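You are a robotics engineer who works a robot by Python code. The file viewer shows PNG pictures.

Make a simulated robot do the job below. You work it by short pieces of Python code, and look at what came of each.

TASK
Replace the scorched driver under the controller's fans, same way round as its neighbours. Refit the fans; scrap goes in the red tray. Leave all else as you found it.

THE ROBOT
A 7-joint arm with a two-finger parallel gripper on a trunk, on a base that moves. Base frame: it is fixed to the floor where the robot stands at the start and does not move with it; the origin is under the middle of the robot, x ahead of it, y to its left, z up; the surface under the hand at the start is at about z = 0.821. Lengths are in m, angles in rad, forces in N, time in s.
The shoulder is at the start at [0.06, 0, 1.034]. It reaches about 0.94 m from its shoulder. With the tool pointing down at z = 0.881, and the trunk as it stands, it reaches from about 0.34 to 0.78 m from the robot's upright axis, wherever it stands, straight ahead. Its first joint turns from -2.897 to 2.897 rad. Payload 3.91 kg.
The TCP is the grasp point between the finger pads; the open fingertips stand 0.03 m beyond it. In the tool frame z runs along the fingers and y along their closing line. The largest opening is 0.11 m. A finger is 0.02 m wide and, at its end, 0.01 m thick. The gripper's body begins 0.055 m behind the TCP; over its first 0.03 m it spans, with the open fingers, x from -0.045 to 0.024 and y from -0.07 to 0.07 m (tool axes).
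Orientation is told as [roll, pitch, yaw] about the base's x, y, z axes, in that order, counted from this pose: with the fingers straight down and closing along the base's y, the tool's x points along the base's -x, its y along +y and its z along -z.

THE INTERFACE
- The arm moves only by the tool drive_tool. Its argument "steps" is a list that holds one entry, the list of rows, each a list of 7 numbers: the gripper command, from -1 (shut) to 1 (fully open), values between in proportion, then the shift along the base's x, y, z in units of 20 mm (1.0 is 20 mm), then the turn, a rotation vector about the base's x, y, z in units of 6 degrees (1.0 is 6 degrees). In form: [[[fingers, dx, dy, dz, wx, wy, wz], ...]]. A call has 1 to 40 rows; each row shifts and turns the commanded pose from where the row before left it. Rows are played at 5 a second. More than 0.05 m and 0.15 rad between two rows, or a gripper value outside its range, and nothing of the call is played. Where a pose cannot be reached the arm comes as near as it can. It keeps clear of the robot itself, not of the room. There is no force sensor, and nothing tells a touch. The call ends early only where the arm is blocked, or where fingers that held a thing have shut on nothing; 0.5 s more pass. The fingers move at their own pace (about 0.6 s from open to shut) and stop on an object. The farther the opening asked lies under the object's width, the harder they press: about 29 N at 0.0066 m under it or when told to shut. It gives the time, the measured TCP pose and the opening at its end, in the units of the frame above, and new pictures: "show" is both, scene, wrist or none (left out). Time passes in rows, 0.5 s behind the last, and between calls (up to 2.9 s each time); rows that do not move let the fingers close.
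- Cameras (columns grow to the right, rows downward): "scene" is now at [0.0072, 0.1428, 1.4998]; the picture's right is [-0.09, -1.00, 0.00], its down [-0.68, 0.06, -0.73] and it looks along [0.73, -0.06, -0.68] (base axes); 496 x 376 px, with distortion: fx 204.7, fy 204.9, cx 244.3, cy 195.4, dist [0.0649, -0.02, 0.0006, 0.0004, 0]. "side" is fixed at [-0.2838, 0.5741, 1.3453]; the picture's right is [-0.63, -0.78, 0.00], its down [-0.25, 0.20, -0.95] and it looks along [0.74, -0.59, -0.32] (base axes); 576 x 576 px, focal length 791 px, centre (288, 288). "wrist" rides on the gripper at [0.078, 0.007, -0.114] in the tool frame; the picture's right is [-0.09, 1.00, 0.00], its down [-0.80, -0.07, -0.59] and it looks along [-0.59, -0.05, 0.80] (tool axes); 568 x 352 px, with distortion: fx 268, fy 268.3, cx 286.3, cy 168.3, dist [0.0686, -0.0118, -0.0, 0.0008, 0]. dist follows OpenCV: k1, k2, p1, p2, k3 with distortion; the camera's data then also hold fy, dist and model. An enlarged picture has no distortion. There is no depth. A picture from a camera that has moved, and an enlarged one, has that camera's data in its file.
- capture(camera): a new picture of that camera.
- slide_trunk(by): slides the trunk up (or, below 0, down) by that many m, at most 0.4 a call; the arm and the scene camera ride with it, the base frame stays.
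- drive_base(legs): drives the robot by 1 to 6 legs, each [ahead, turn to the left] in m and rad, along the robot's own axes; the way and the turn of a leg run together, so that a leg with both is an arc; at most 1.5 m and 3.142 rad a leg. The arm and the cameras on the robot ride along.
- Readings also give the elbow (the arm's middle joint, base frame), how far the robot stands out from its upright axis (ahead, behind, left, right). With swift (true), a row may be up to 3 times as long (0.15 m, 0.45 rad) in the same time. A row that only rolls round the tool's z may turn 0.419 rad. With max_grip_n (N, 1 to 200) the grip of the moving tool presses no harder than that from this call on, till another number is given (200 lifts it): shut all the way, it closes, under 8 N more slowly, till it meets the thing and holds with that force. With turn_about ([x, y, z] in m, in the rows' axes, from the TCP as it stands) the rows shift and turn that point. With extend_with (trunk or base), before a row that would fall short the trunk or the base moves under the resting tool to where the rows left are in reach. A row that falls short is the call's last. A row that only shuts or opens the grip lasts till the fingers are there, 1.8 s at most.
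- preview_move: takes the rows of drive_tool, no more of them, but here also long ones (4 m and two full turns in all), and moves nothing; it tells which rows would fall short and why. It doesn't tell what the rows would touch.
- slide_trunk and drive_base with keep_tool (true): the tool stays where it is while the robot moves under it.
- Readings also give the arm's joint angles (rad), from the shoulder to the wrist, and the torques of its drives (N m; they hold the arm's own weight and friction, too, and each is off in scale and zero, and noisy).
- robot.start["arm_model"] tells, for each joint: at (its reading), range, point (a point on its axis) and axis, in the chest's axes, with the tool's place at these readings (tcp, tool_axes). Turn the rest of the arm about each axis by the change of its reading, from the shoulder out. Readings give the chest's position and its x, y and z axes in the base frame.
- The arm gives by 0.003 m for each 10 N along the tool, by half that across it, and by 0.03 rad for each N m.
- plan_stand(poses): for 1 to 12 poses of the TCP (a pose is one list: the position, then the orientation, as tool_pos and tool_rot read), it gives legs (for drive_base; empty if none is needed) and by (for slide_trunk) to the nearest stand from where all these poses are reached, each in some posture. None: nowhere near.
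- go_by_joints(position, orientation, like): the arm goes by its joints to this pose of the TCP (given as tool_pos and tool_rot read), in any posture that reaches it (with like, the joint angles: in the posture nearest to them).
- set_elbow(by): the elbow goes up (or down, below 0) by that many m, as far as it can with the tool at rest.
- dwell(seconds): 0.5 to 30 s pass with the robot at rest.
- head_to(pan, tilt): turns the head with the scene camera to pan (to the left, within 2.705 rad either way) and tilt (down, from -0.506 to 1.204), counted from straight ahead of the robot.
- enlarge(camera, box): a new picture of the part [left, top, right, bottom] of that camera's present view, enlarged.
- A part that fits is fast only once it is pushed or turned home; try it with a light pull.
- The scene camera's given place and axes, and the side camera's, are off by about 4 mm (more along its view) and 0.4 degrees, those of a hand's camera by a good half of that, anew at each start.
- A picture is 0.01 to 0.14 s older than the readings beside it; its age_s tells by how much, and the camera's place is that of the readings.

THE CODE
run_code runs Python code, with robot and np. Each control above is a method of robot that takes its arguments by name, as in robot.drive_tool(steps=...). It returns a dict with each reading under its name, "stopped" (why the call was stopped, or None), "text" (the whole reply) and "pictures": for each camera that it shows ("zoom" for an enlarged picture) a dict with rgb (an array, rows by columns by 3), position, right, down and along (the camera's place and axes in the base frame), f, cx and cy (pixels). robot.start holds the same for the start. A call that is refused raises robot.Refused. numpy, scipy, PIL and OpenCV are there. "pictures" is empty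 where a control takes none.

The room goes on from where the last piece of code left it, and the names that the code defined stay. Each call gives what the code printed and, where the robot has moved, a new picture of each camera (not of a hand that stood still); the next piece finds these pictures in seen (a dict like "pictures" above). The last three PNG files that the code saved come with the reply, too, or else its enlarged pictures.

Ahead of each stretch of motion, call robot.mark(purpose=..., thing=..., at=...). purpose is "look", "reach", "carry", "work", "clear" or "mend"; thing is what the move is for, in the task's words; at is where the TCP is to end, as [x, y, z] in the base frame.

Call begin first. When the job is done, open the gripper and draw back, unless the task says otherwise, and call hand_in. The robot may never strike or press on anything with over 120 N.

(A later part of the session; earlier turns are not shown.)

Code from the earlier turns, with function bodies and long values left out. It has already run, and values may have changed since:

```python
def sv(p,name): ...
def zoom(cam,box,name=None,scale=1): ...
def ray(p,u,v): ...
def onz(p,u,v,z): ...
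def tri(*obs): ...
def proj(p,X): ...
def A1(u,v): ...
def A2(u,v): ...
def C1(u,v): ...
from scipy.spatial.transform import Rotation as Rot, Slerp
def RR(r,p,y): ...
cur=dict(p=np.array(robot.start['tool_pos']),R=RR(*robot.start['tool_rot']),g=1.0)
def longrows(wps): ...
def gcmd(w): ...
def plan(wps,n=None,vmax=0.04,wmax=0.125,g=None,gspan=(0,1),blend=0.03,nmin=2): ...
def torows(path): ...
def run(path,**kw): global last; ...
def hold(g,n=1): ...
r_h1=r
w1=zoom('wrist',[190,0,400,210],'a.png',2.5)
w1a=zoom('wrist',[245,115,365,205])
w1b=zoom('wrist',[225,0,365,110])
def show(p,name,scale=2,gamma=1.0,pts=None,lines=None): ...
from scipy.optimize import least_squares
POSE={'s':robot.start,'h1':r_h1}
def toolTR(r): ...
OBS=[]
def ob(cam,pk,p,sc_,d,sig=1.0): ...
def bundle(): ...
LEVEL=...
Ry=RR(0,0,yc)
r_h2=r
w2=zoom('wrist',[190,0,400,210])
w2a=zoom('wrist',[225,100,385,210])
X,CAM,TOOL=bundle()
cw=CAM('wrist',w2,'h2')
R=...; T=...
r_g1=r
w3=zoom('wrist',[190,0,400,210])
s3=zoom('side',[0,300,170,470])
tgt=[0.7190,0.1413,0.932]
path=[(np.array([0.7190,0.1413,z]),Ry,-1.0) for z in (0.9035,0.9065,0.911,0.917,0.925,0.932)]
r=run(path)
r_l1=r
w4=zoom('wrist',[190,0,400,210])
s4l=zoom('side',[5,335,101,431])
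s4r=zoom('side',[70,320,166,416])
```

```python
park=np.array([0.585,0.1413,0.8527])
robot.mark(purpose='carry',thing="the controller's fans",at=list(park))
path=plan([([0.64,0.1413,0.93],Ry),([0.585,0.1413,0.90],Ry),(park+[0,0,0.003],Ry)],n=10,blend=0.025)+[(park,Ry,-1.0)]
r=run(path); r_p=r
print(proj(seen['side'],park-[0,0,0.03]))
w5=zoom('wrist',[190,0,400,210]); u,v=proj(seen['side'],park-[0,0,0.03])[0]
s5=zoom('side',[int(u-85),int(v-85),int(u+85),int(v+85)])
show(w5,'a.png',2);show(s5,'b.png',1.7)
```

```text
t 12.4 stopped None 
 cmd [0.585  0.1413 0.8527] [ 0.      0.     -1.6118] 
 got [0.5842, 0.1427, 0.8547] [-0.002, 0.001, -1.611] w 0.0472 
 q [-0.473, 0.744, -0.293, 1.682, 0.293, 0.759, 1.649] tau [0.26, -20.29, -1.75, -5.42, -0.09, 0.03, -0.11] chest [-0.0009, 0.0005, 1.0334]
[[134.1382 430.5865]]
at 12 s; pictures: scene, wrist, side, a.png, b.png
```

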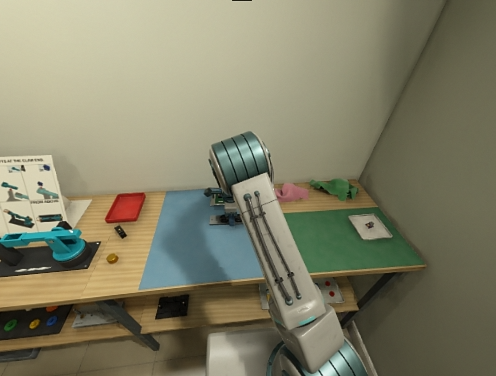

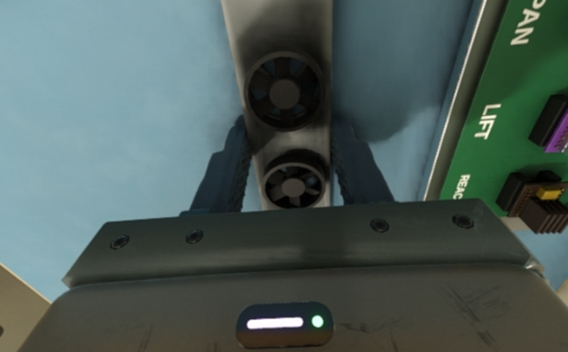

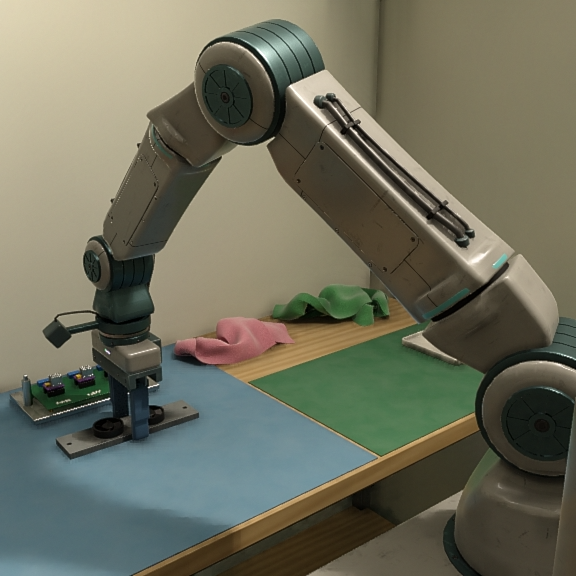

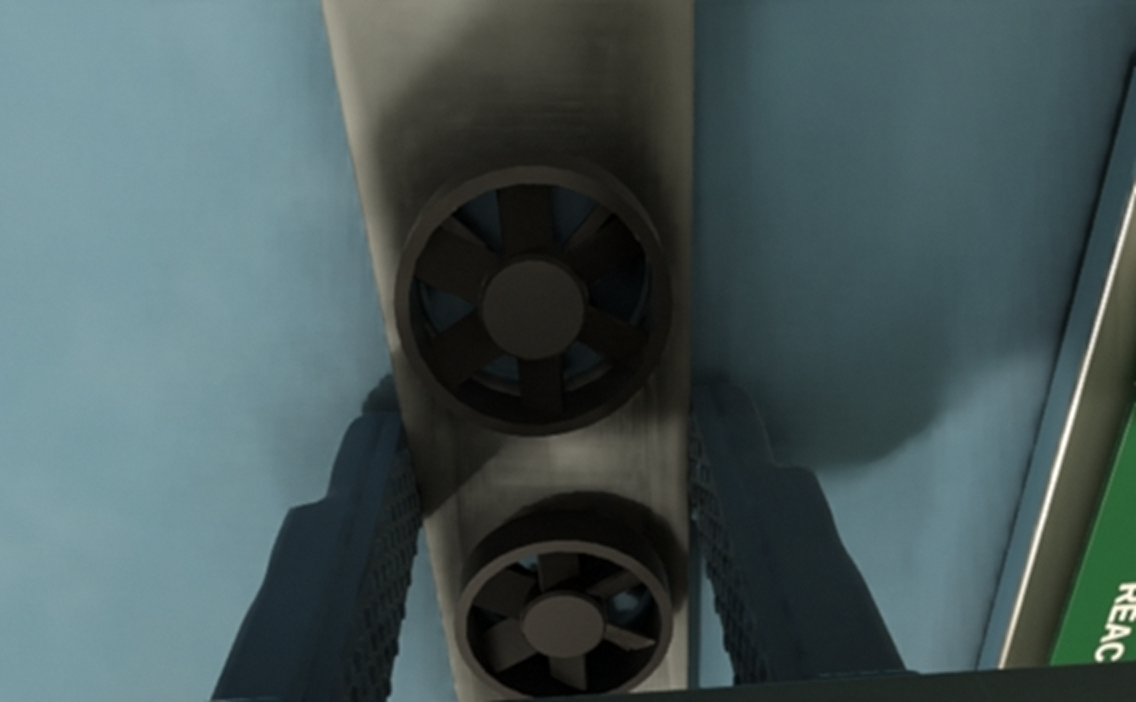

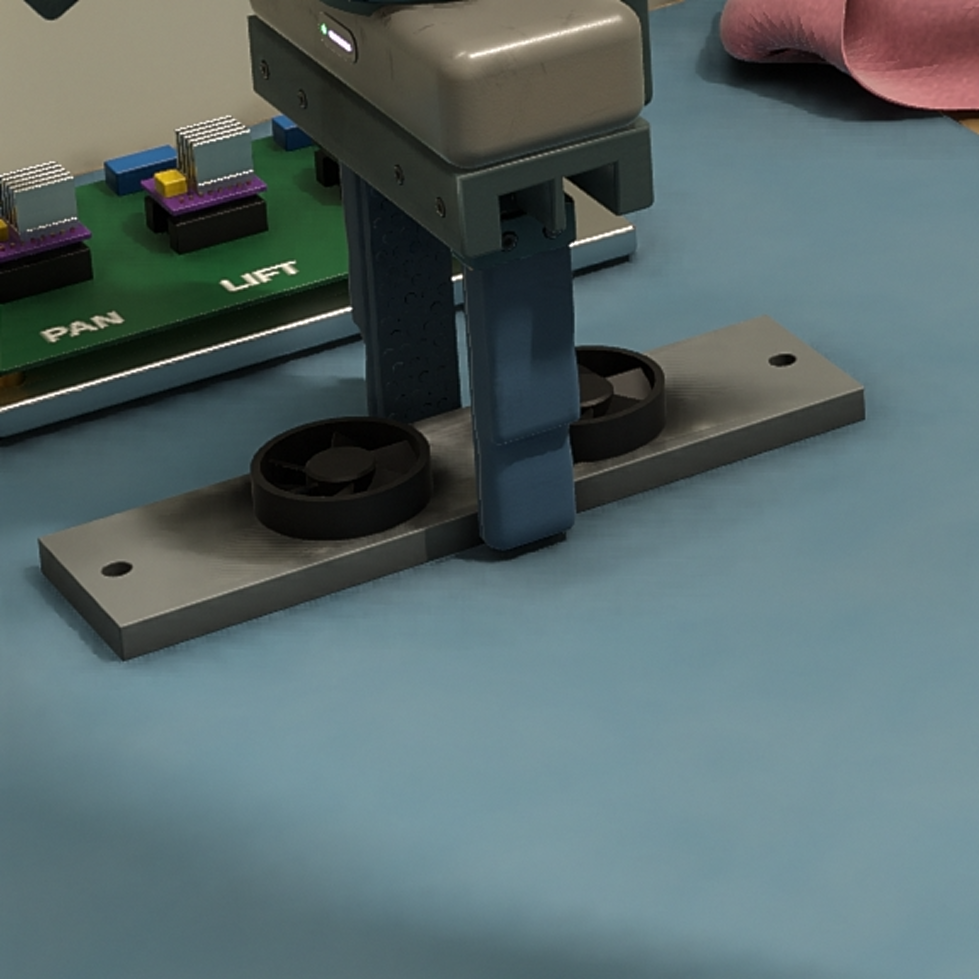

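```python
cs=CAM('side',s4r)
hs=np.array([onz(cs,u/1.7,v/1.7,0.8652) for u,v in [(431,430),(526,406),(490,381),(397,405)]]);print(hs,hs.mean(0))
robot.mark(purpose='clear',thing="the controller's fans",at=list(park+[0,0,0.001]))
r=run([(park+[0,0,0.001],Ry,gcmd(0.062))]); r_p2=r; park_cmd=cur['p'].copy()
w6=zoom('wrist',[190,0,400,210]); w6a=zoom('wrist',[225,100,385,210]); s6=zoom('side',[49,345,219,515])
tgt=[0.7170,0.0945,0.908]
robot.mark(purpose='reach',thing="the scorched driver",at=[0.717,0.0945,0.8845])
path=plan([([0.585,0.1413,0.915],Ry),([0.66,0.11,0.935],Ry),([0.717,0.0945,0.93],Ry),(tgt,Ry)],n=12,blend=0.025,g=gcmd(0.030),gspan=(0.4,0.85))
r=run(path); r_h3=r
w7=zoom('wrist',[190,0,400,210]); w7a=zoom('wrist',[240,85,335,144]);w7b=zoom('wrist',[225,100,385,210]); s7=zoom('side',[70,320,166,416])
show(w7,'a.png',2.5);show(w7a,'b.png',2,0.6);show(s7,'c.png',1.7,0.7)
```

```text
[[0.7137 0.1002 0.8652]
 [0.7128 0.0855 0.8652]
 [0.7242 0.0853 0.8652]
 [0.7249 0.0999 0.8652]] [0.7189 0.0927 0.8652]
t 13.0 stopped None 
 cmd [0.585  0.1413 0.8537] [ 0.      0.     -1.6118] 
 got [0.5835, 0.142, 0.8552] [-0.002, 0.001, -1.611] w 0.0622 
 q [-0.475, 0.742, -0.293, 1.682, 0.291, 0.759, 1.649] tau [0.01, -20.34, -1.54, -5.99, 0.01, 0.02, -0.01] chest [-0.0008, 0.0005, 1.0334]
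t 15.8 stopped None 
 cmd [0.717  0.0945 0.908 ] [ 0.      0.     -1.6118] 
 got [0.7162, 0.0966, 0.9073] [0.003, -0.006, -1.611] w 0.0308 
 q [-0.3, 0.965, -0.316, 1.061, 0.278, 1.152, 1.613] tau [-0.28, -24.98, -1.69, -7.19, 0.05, -0.06, -0.08] chest [-0.0007, 0.0006, 1.0334]
at 16 s; pictures: scene, wrist, side, a.png, b.png, c.png
```

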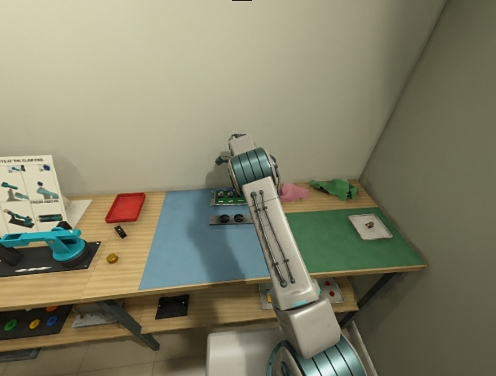

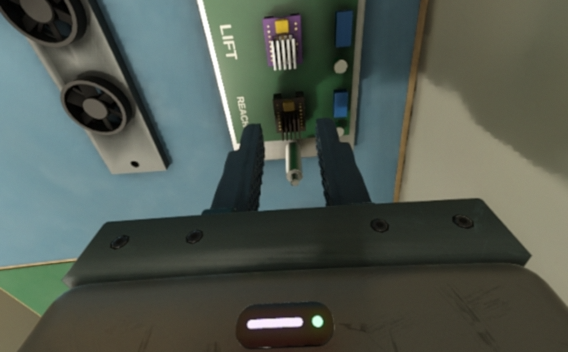

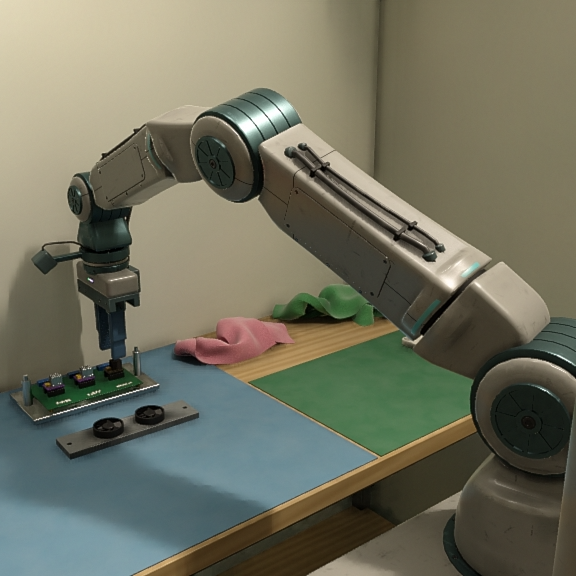

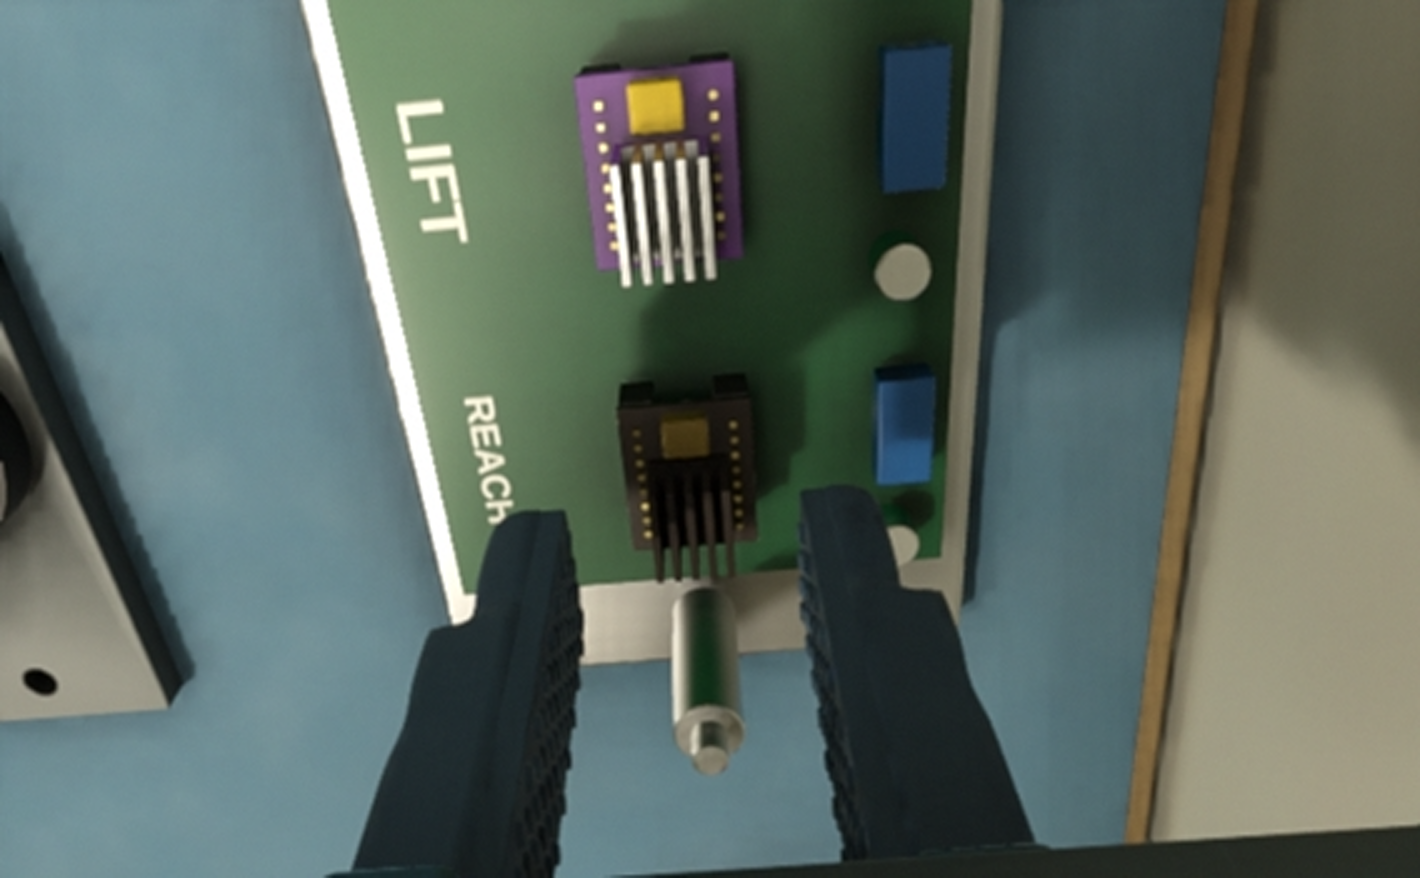

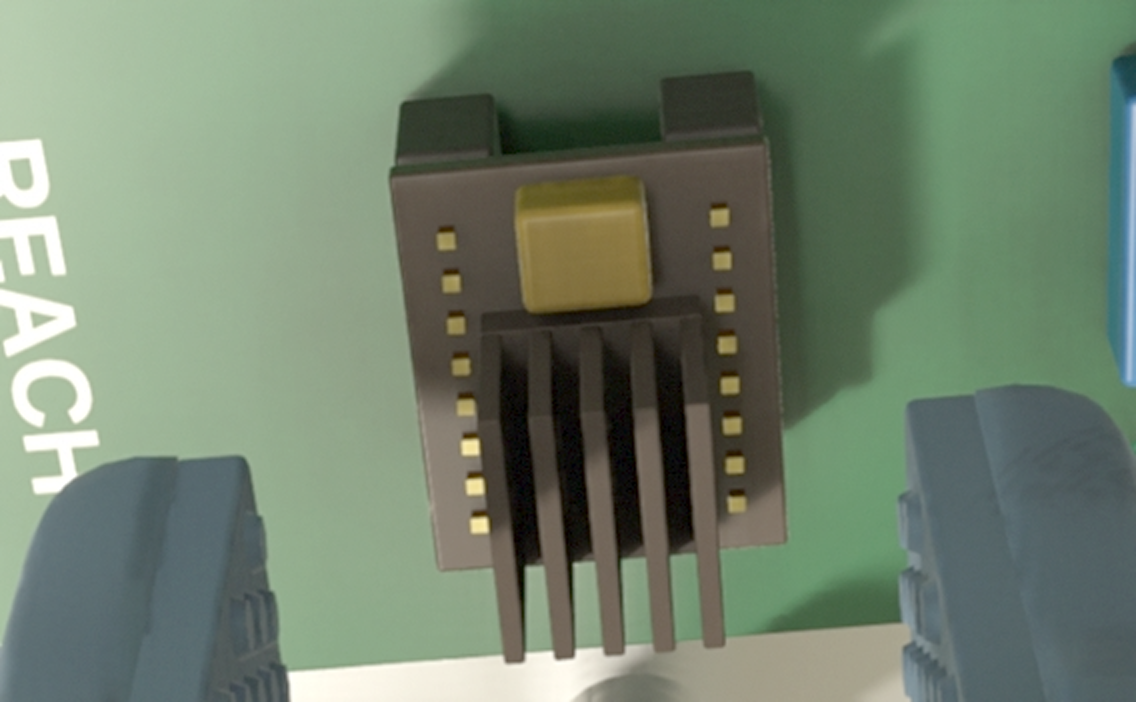

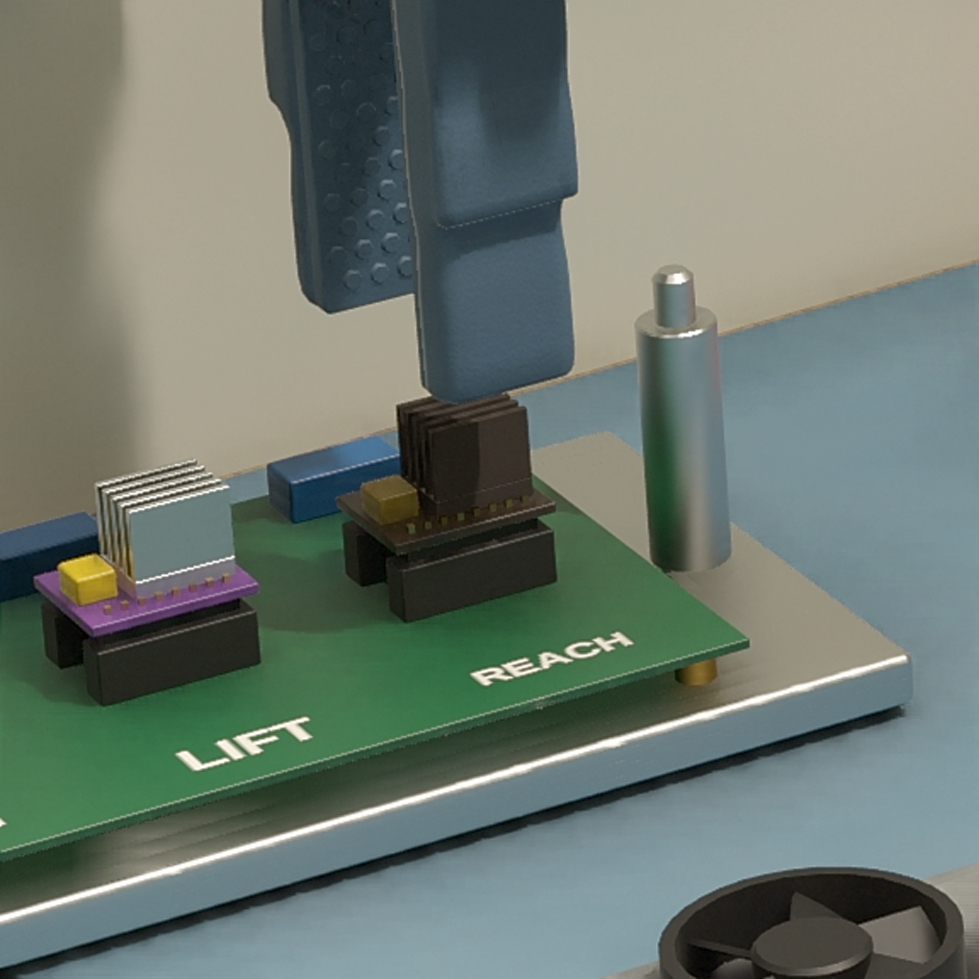

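```python
w7c=zoom('wrist',[235,12,330,71]); w7d=zoom('wrist',[245,130,340,189]); w7e=zoom('wrist',[290,50,385,109]); w7f=zoom('wrist',[200,90,295,149])
show(w7c,'a.png',2,0.9);show(w7d,'b.png',2,0.8);show(w7e,'c.png',2,0.8)
```

```text
at 16 s; pictures: a.png, b.png, c.png
```

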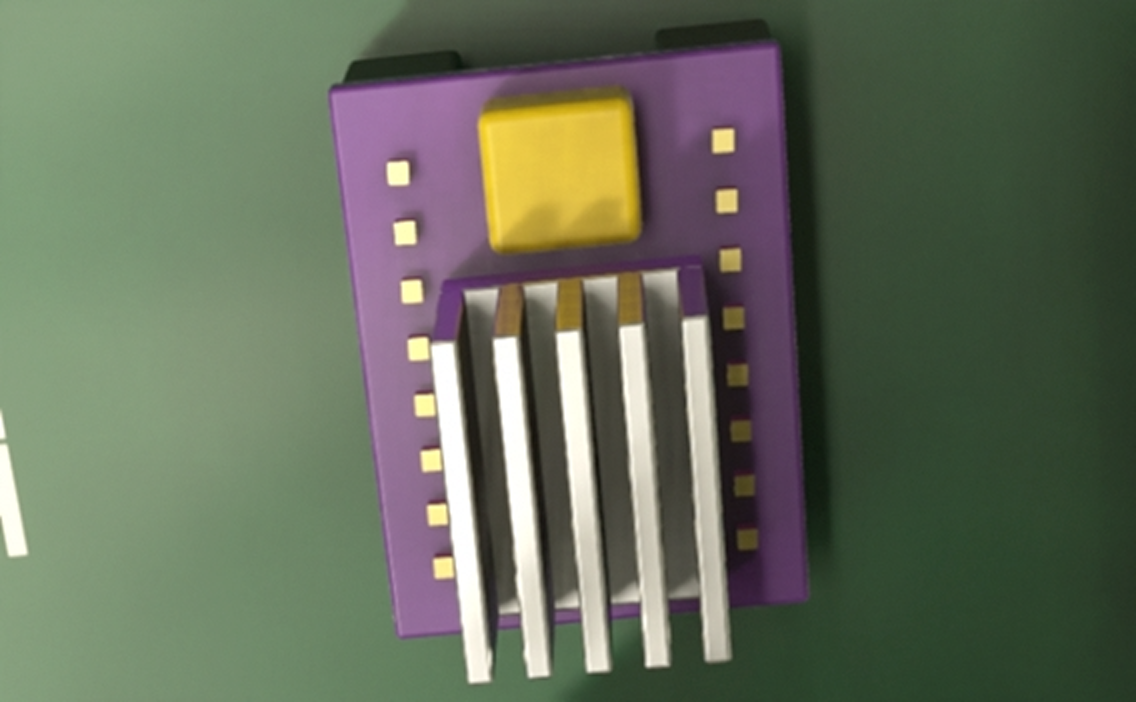

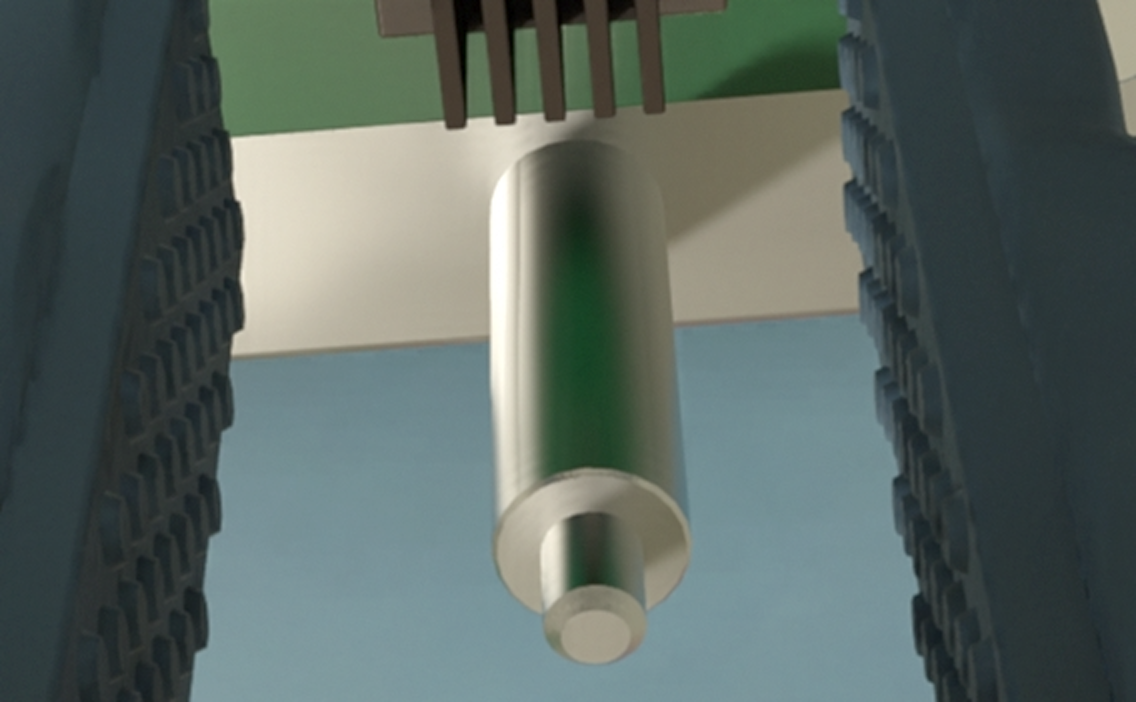

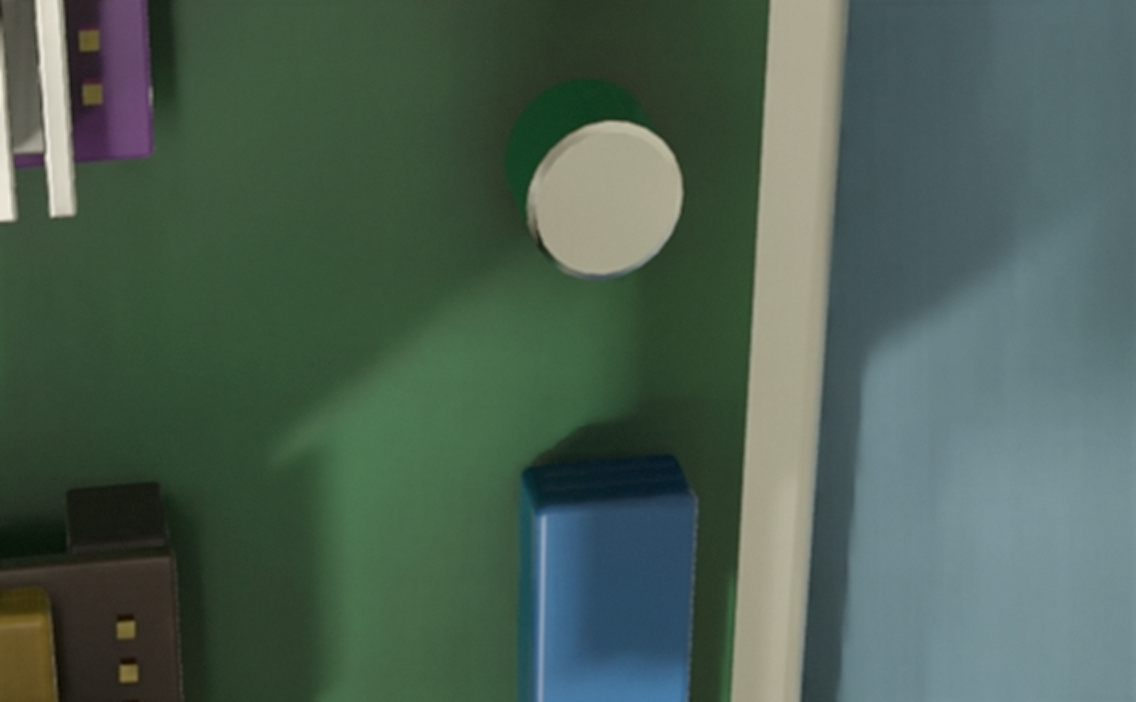

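```python
POSE['h3']=r_h3
WP={'s':robot.start['pictures']['wrist'],'h1':w1,'h2':w2,'h3':w7}
ob('wrist','h3',w7c,2,dict(M_FL=(329,90),M_BL=(780,44),M_FR=(397,637),M_BR=(808,600),Mh_FL=(432,343),Mh_BL=(707,316),Mh_FR=(469,684),Mh_BR=(732,660)))
ob('side','h3',s7,1.7,dict(M_FL=(94,628),M_FR=(258,586),M_BL=(34,577),Mh_FL=(128,511),Mh_FR=(229,485),Mh_BL=(96,484),Mh_BR=(195,459),
   R_FL=(396,546),R_FR=(555,506),R_BL=(335,498),Rh_FL=(431,430),Rh_FR=(526,406),Rh_BL=(397,405),Rh_BR=(490,381),pegR=(673,269)))
ob('wrist','h3',w7a,2,dict(R_FL=(390,178),R_BL=(769,147),R_FR=(438,571),R_BR=(788,543),Rh_FL=(478,421),Rh_BL=(710,403),Rh_FR=(504,663),Rh_BR=(725,646)))
ob('wrist','h3',w7d,2,dict(pegR=(596,637)));ob('wrist','h1',w1a,2,dict(pegR=(537,608)))
ob('wrist','h3',w7e,2,dict(cap2=(605,199)));ob('wrist','h2',w2a,2.5,dict(cap2=(968,274)))
ob('wrist','h3',w7,2.5,dict(pcbBR=(941,557),pcbFR=(464,594)))
ob('wrist','h3',w7a,2,{'F+-':(245,456),'F++':(907,402)},1.5);ob('side','h3',s7,1.7,{'F++':(328,314)},1.5)
prs=[(robot.start,WP['s']),(r_h1,w1),(r_h2,w2),(r_g1,w3),(r_l1,w4),(r_p,w5),(r_p2,w6),(r_h3,w7)]
def axes(p): return np.array([p['right'],p['down'],p['along']]).T
mo=np.array([toolTR(a_)[1].T@(p['position']-toolTR(a_)[0]) for a_,p in prs]);print(mo.mean(0),mo.std(0))
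MO=mo.mean(0);MR=Rot.from_matrix([toolTR(a_)[1].T@axes(p) for a_,p in prs]).mean().as_matrix()
def fused(r,p):
    T,R=toolTR(r);R2=Rot.from_matrix(axes(p)@MR.T).as_matrix();Rm=Rot.from_matrix([R,R2]).mean().as_matrix()
    return (T+p['position']-Rm@MO)/2,Rm
def setcam(p,o,M):
    q=dict(p);q.update(position=o,right=M[:,0],down=M[:,1],along=M[:,2]);return q
def bundle():
    global WO,WR
    names=sorted({o[5] for o in OBS if o[5][0]!='F'}); pk=list(POSE); FT={k:fused(POSE[k],WP[k]) for k in pk}
    X0=[]
    for n in names:
        oo=[(o[2],o[3],o[4]) for o in OBS if o[5]==n]
        X0.append(X[n] if n in X else tri(*oo)[0] if len(oo)>1 else onz(*oo[0],0.85))
    X0=np.array(X0); npar=21+6*len(pk)
    def tool(x,k):
        j=21+6*pk.index(k);T,R=FT[k];return T+x[j:j+3],Rot.from_rotvec(x[j+3:j+6]).as_matrix()@R
    def mount(x): return MO+MR@x[12:15],MR@Rot.from_rotvec(x[15:18]).as_matrix()
    def cam(x,c,k,p):
        if c=='wrist':
            T,R=tool(x,k);o,M=mount(x);return setcam(p,T+R@o,R@M)
        i={'side':0,'scene':6}[c];M=axes(p)
        return setcam(p,p['position']+M@x[i:i+3],M@Rot.from_rotvec(x[i+3:i+6]).as_matrix())
    sig=np.r_[[.003,.003,.005],[.005]*3,[.003,.003,.005],[.005]*3,[.002,.002,.003],[.003]*3,.0005,.0005,.0005,([.0004]*3+[.0008]*3)*len(pk)]
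    def res(x):
        Xx=x[npar:].reshape(-1,3);out=[];cc={}
        for c,k,p,u,v,n,sg in OBS:
            if n[0]=='F':
                T,R=tool(x,k);sx=1 if n[1]=='+' else -1;sy=1 if n[2]=='+' else -1
                Y=T+R@np.array([sx*(0.0098+x[18]),sy*(POSE[k]['grip_width']/2+x[19]),0.03+x[20]])
            else: Y=Xx[names.index(n)]
            key=(c,k,p['f'],p['cx'],p['cy'])
            if key not in cc: cc[key]=cam(x,c,k,p)
            out+=list((proj(cc[key],Y)[0]-[u,v])/sg)
        out+=list(x[:npar]/sig); out+=list(((Xx-X0)/0.05).ravel())
        for grp in LEVEL:
            z=np.array([Xx[names.index(n)][2] for n in grp if n in names]); out+=list((z-z.mean())/0.00015)
        return np.array(out)
    s=least_squares(res,np.r_[np.zeros(npar),X0.ravel()],x_scale=0.001,loss='soft_l1',f_scale=2,max_nfev=15)
    x=s.x;Xn=dict(zip(names,x[npar:].reshape(-1,3)))
    rr=res(x)[:2*len(OBS)].reshape(-1,2)
    print('rms',np.sqrt((rr**2).mean()),'bad',[(o[0],o[1],o[5],e.round(1)) for o,e in zip(OBS,rr) if np.abs(e).max()>2.0])
    print('side',x[:6],'\nscene',x[6:12],'\nwrist',x[12:18],'\nfinger',x[18:21])
    for k in pk: print(k,x[21+6*pk.index(k):27+6*pk.index(k)],tool(x,k)[0])
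    WO,WR=mount(x)
    return Xn,(lambda c,p,k=None:cam(x,c,k,p)),(lambda k:tool(x,k))
LEVEL+=[[a_+b_ for a_ in('M_','R_') for b_ in('FL','FR','BL','BR')],[a_+b_ for a_ in('Mh_','Rh_') for b_ in('FL','FR','BL','BR')],['cap1','cap2','cap3']]
OBS[:]=[o for o in OBS if o[5] not in('spB','drvM_FL','drvM_FR')]
X,CAM,TOOL=bundle()
T,R=TOOL('h3')
for k,v in X.items(): print(k,v,(R.T@(v-T)*1000).round(2))
```

```text
[ 0.0763  0.0077 -0.1146] [0.0005 0.0009 0.0005]
rms 2.2538745795688637 bad [('side', 's', 'holeL', array([1.4, 2.9])), ('side', 's', 'holeR', array([0.6, 3. ])), ('side', 's', 'barFL', array([1.4, 2.3])), ('side', 's', 'barFLb', array([1.5, 2.1])), ('side', 's', 'barBL', array([2. , 2.5])), ('scene', 's', 'barBL', array([-2.1,  0.3])), ('side', 's', 'barFRb', array([-0.1,  2.3])), ('side', 's', 'barBR', array([0.9, 2.8])), ('side', 's', 'hubL', array([1.4, 2.8])), ('side', 's', 'hubR', array([0.9, 2.4])), ('wrist', 'h1', 'F-+', array([-0.7, -2.7])), ('scene', 's', 'F--', array([ 2.5, -0.1])), ('scene', 's', 'F+-', array([2.1, 0.2])), ('side', 's', 'spA', array([-2.5,  2.4])), ('side', 's', 'spC', array([-2.2,  2.5])), ('side', 's', 'hsC', array([-2.6,  2.8])), ('side', 's', 'hsD', array([-2.1,  2.9])), ('side', 's', 'pinB', array([-2.1,  2.7])), ('scene', 'h1', 'spA', array([ 2.3, -0.8])), ('scene', 'h1', 'spC', array([ 2. , -1.3])), ('scene', 'h1', 'hsC', array([ 2.5, -1.2])), ('scene', 'h1', 'pinB', array([ 2.1, -1.3])), ('wrist', 'h3', 'M_BR', array([0.6, 3.7])), ('side', 'h3', 'M_FL', array([ 1.9, -3. ])), ('side', 'h3', 'M_FR', array([ 1.4, -4.9])), ('side', 'h3', 'M_BL', array([ 3.3, -2.5])), ('side', 'h3', 'Mh_FL', array([ 1. , -6.7])), ('side', 'h3', 'Mh_FR', array([-0.7, -6.4])), ('side', 'h3', 'Mh_BL', array([ 0.2, -7.1])), ('side', 'h3', 'Mh_BR', array([-0.9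, -7.5])), ('side', 'h3', 'R_FL', array([ 0.1, -5.8])), ('side', 'h3', 'R_FR', array([-1.4, -6.9])), ('side', 'h3', 'R_BL', array([ 0.7, -6. ])), ('side', 'h3', 'Rh_FL', array([-2.5, -5.1])), ('side', 'h3', 'Rh_FR', array([-3.2, -5.5])), ('side', 'h3', 'Rh_BL', array([-2.9, -6.3])), ('side', 'h3', 'Rh_BR', array([-3. , -6.5])), ('side', 'h3', 'pegR', array([-8.3, -7.8])), ('wrist', 'h3', 'R_BR', array([0.7, 9.1])), ('wrist', 'h1', 'pegR', array([8.5, 2.7])), ('wrist', 'h2', 'cap2', array([8.2, 2. ])), ('wrist', 'h3', 'pcbBR', array([-4.1, -1. ])), ('wrist', 'h3', 'pcbFR', array([-4.1, -1.2])), ('wrist', 'h3', 'F++', array([-2.1,  0.1])), ('side', 'h3', 'F++', array([-0.4, -2.4]))]
side [ 0.0016  0.0004  0.0015 -0.0004  0.0018  0.0007] 
scene [ 0.0019 -0.0012 -0.0011  0.0009  0.002  -0.0011] 
wrist [-0.0025 -0.0035 -0.0007  0.0007 -0.0006  0.0003] 
finger [-0.0002  0.0006 -0.0017]
s [-0.0001 -0.     -0.     -0.      0.     -0.    ] [ 0.3025 -0.1928  1.0197]
h1 [ 0.0003  0.0009 -0.0002  0.0002  0.      0.    ] [0.7173 0.1491 0.9556]
h2 [ 0.0009 -0.0004  0.0001  0.     -0.0001  0.    ] [0.721  0.1415 0.903 ]
h3 [ 0.0027 -0.0005  0.0005 -0.0001 -0.0002 -0.0004] [0.7192 0.0962 0.9079]
M_BL [0.7328 0.1534 0.8524] [58.07 11.15 55.13]
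M_BR [0.7319 0.1278 0.8506] [32.47 11.2  57.13]
M_FL [0.7121 0.1542 0.8524] [58.05 -9.61 55.07]
M_FR [0.7111 0.1297 0.8526] [33.52 -9.62 55.08]
Mh_BL [0.7282 0.1455 0.8676] [49.88  6.86 40.02]
Mh_BR [0.7277 0.1308 0.8676] [35.16  6.95 40.08]
Mh_FL [0.7162 0.146  0.8677] [49.9  -5.16 39.88]
Mh_FR [0.7155 0.1313 0.8677] [35.2  -5.25 39.98]
R_BL [0.7311 0.1079 0.8533] [12.51 11.21 54.51]
R_BR [0.73   0.0803 0.8501] [-15.06  11.26  57.98]
R_FL [0.7104 0.1087 0.8533] [12.53 -9.49 54.55]
R_FR [0.7093 0.0842 0.8533] [-12.01  -9.58  54.72]
Rh_BL [0.7264 0.1002 0.8677] [ 4.49  6.93 40.21]
Rh_BR [0.7258 0.0855 0.8678] [-10.16   6.88  40.24]
Rh_FL [0.7143 0.1008 0.8678] [ 4.61 -5.23 40.11]
Rh_FR [0.7136 0.0861 0.8678] [-10.1   -5.3   40.15]
barBL [0.7477 0.2345 0.8797] [139.52  22.78  27.34]
barBR [0.7402 0.0488 0.8797] [-46.34  22.77  28.64]
barFL [0.6998 0.2364 0.8797] [139.45 -25.07  27.2 ]
barFLb [0.7005 0.2365 0.8713] [139.63 -24.44  35.58]
barFR [0.6927 0.0506 0.8796] [-46.45 -24.73  28.55]
barFRb [0.6927 0.051  0.8713] [-46.   -24.75  36.89]
baseFL [0.6751 0.2387 0.8318] [141.1  -50.06  74.96]
baseFR [0.6671 0.0501 0.832 ] [-47.64 -50.48  76.1 ]
cap1 [0.755  0.1691 0.8476] [74.66 32.68 59.88]
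cap2 [0.7551 0.1221 0.8473] [27.69 34.67 60.48]
cap3 [0.7515 0.0771 0.8476] [-17.42  32.81  60.49]
holeL [0.7239 0.2267 0.8797] [130.7   -0.66  27.33]
holeR [0.7166 0.0587 0.8797] [-37.42  -1.15  28.49]
hsC [ 0.5011 -0.4286  0.8499] [-532.81 -197.07   61.23]
hsD [ 0.5124 -0.4256  0.8499] [-529.27 -185.87   61.18]
hubL [0.7214 0.1727 0.8888] [76.6  -0.99 18.56]
hubR [0.7189 0.1127 0.8888] [16.58 -1.   19.04]
pcbBR [0.7611 0.0685 0.839 ] [-25.59  42.72  69.24]
pcbFL [0.6793 0.2163 0.8391] [118.88 -44.94  67.9 ]
pcbFR [0.6736 0.0722 0.8391] [-25.32 -44.82  68.89]
pegR [0.7186 0.0598 0.8815] [-36.22   0.8   26.71]
pinB [ 0.4951 -0.4102  0.8255] [-514.4  -203.79   85.41]
sockM_FLb [0.7098 0.155  0.84  ] [ 58.78 -11.93  67.52]
sockM_FRb [0.7096 0.1313 0.8393] [ 35.11 -11.2   68.36]
sockR_FLb [0.7083 0.109  0.8397] [ 12.76 -11.59  68.13]
sockR_FRb [0.7071 0.0857 0.8395] [-10.53 -11.9   68.41]
spA [ 0.5115 -0.4017  0.8359] [-505.38 -187.74   75.  ]
spC [ 0.4971 -0.4309  0.8359] [-535.13 -200.99   75.18]
at 16 s; pictures: none, as the robot has not moved
```

```python
_ls=least_squares
def least_squares(f,x0,**k):
    k.pop('loss',None);k.pop('f_scale',None);k['max_nfev']=30
    return _ls(f,x0,**k)
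X,CAM,TOOL=bundle()
T,R=TOOL('h3')
for k,v in X.items(): print(k,v,(R.T@(v-T)*1000).round(2))
print(mo)
AM=robot.start['arm_model']
def fk(r):
    q=np.array(r['joint angles']);Rm=np.eye(3);t=np.zeros(3)
    for i in range(7):
        Ri=Rot.from_rotvec(np.array(AM['axis'][i])/np.linalg.norm(AM['axis'][i])*(q[i]-AM['at'][i])).as_matrix();pi=np.array(AM['point'][i])
        t=t+Rm@(pi-Ri@pi);Rm=Rm@Ri
    return Rm@np.array(AM['tcp'])+t+np.array(r['chest position'])
for a_,p in prs: print(a_['tool_pos'],fk(a_),p['position']-toolTR(a_)[1]@np.array([0.078,0.007,-0.114]),a_['robot x, y, heading'])
```

```text
rms 0.40234889283554054 bad []
side [-0.0003  0.0017  0.0034 -0.0006  0.0032 -0.0008] 
scene [ 0.0026  0.0001 -0.004   0.0009  0.0009 -0.0047] 
wrist [-0.0025 -0.0037 -0.0009  0.0044 -0.0022 -0.001 ] 
finger [-0.0001  0.0008 -0.0002]
s [ 0.      0.      0.0001 -0.      0.      0.    ] [ 0.3027 -0.1928  1.0198]
h1 [-0.0003  0.0005 -0.0002  0.      0.0003 -0.0001] [0.7168 0.1487 0.9555]
h2 [ 0.0002 -0.0006  0.      0.0001 -0.0002  0.0001] [0.7203 0.1414 0.9029]
h3 [ 0.0001  0.0001  0.0002  0.0001 -0.0001 -0.0001] [0.7166 0.0969 0.9076]
M_BL [0.7301 0.1548 0.8512] [58.84 10.97 56.06]
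M_BR [0.7291 0.1301 0.8511] [34.04 10.95 56.26]
M_FL [0.7092 0.1556 0.8511] [58.79 -9.92 56.02]
M_FR [0.7082 0.1309 0.8511] [34.08 -9.95 56.26]
Mh_BL [0.7254 0.1466 0.8652] [50.33  6.69 42.09]
Mh_BR [0.7249 0.1317 0.8651] [35.44  6.79 42.23]
Mh_FL [0.7133 0.1471 0.8653] [50.35 -5.48 41.97]
Mh_FR [0.7126 0.1322 0.8652] [35.48 -5.55 42.08]
R_BL [0.7283 0.1087 0.8511] [12.72 11.08 56.39]
R_BR [0.7273 0.0841 0.8511] [-11.95  11.    56.57]
R_FL [0.7075 0.1096 0.8512] [12.78 -9.83 56.31]
R_FR [0.7064 0.0849 0.8511] [-11.96  -9.92  56.57]
Rh_BL [0.7237 0.1007 0.8652] [ 4.37  6.79 42.4 ]
Rh_BR [0.7231 0.0859 0.8652] [-10.46   6.76  42.48]
Rh_FL [0.7114 0.1013 0.8653] [ 4.51 -5.5  42.23]
Rh_FR [0.7108 0.0864 0.8653] [-10.4   -5.57  42.35]
barBL [0.7464 0.2348 0.8788] [139.19  24.16  27.93]
barBR [0.7394 0.0491 0.8788] [-46.61  24.54  29.18]
barFL [0.6986 0.2366 0.8788] [139.13 -23.68  27.79]
barFLb [0.6993 0.2367 0.8704] [139.29 -23.04  36.18]
barFR [0.6918 0.0509 0.8787] [-46.7  -23.06  29.1 ]
barFRb [0.6919 0.0512 0.8704] [-46.38 -22.95  37.42]
baseFL [0.6741 0.239  0.8312] [140.78 -48.42  75.27]
baseFR [0.6661 0.0507 0.8313] [-47.64 -48.85  76.44]
cap1 [0.7544 0.1696 0.8467] [74.62 34.62 60.42]
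cap2 [0.7524 0.1235 0.8467] [28.48 34.55 60.73]
cap3 [0.7507 0.0775 0.8467] [-17.59  34.66  61.04]
holeL [0.7227 0.2269 0.8788] [130.36   0.78  27.9 ]
holeR [0.7158 0.059  0.8788] [-37.7    0.59  29.01]
hsC [ 0.501  -0.4294  0.8494] [-534.06 -194.61   61.21]
hsD [ 0.5123 -0.4263  0.8495] [-530.5  -183.4    61.16]
hubL [0.7205 0.173  0.8879] [76.36  0.75 19.18]
hubR [0.7181 0.113  0.8878] [16.27  0.77 19.64]
pcbBR [0.7601 0.0693 0.8383] [-25.35  44.38  69.6 ]
pcbFL [0.678  0.2166 0.8383] [118.53 -43.59  68.41]
pcbFR [0.6725 0.0728 0.8383] [-25.34 -43.36  69.36]
pegR [0.7159 0.059  0.878 ] [-37.69   0.68  29.88]
pinB [ 0.4951 -0.4109  0.8251] [-515.65 -201.34   85.45]
sockM_FLb [0.709  0.1552 0.8394] [ 58.44 -10.19  67.77]
sockM_FRb [0.7088 0.1315 0.8387] [34.76 -9.44 68.6 ]
sockR_FLb [0.7075 0.1092 0.8391] [12.4  -9.8  68.35]
sockR_FRb [0.7063 0.0859 0.839 ] [-10.91 -10.08  68.63]
spA [ 0.5116 -0.4027  0.8353] [-506.83 -185.08   75.24]
spC [ 0.4972 -0.432   0.8353] [-536.67 -198.29   75.4 ]
[[ 0.0767  0.0063 -0.1138]
 [ 0.0768  0.0066 -0.1141]
 [ 0.0758  0.0079 -0.1149]
 [ 0.0755  0.008  -0.1152]
 [ 0.0765  0.009  -0.1141]
 [ 0.0757  0.0082 -0.1145]
 [ 0.0767  0.0072 -0.1151]
 [ 0.0768  0.0084 -0.1147]]
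[0.3028, -0.1921, 1.0201] [ 0.3011 -0.1909  1.0197] [ 0.3041 -0.1928  1.0199] [0.0002, -0.0018, 0.002]
[0.7176, 0.1479, 0.956] [0.716  0.1489 0.9547] [0.7171 0.1467 0.9561] [0.0002, -0.0018, 0.002]
[0.72, 0.1422, 0.9027] [0.7198 0.141  0.9027] [0.7208 0.14   0.9036] [0.0002, -0.0018, 0.002]
[0.719, 0.141, 0.9022] [0.7185 0.142  0.9027] [0.7199 0.1384 0.9034] [0.0002, -0.0018, 0.002]
[0.7181, 0.1415, 0.9321] [0.718  0.142  0.9328] [0.72   0.1399 0.9322] [0.0002, -0.0018, 0.002]
[0.5842, 0.1427, 0.8547] [0.583  0.1428 0.8544] [0.5853 0.1404 0.8552] [0.0002, -0.0018, 0.002]
[0.5835, 0.142, 0.8552] [0.5831 0.1437 0.8554] [0.5836 0.1407 0.8563] [0.0002, -0.0018, 0.002]
[0.7162, 0.0966, 0.9073] [0.7161 0.0969 0.9071] [0.7176 0.0953 0.908 ] [0.0002, -0.0018, 0.002]
at 16 s; pictures: none, as the robot has not moved
```

```python
tgt=[0.7170,0.0947,0.8835]
robot.mark(purpose='reach',thing="the scorched driver",at=tgt)
r=run(plan([(tgt,Ry)],n=4,g=gcmd(0.022))); r_h4=r
WB=[240,100,335,159]
w8=zoom('wrist',[190,0,400,210]); w8a=zoom('wrist',WB);w8c=zoom('wrist',[235,25,330,84]); s8=zoom('side',[70,320,166,416])
show(w8c,'a.png',2,0.9);show(w8a,'b.png',2,0.6);show(s8,'c.png',1.7,0.7)
```

```text
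t 16.8 stopped None 
 cmd [0.717  0.0947 0.8835] [ 0.      0.     -1.6118] 
 got [0.7159, 0.0971, 0.8828] [0.003, -0.006, -1.611] w 0.0216 
 q [-0.298, 0.991, -0.311, 1.08, 0.283, 1.107, 1.607] tau [0.28, -24.74, -1.54, -7.23, 0.07, -0.09, -0.06] chest [-0.0008, 0.0005, 1.0334]
at 17 s; pictures: scene, wrist, side, a.png, b.png, c.png
```

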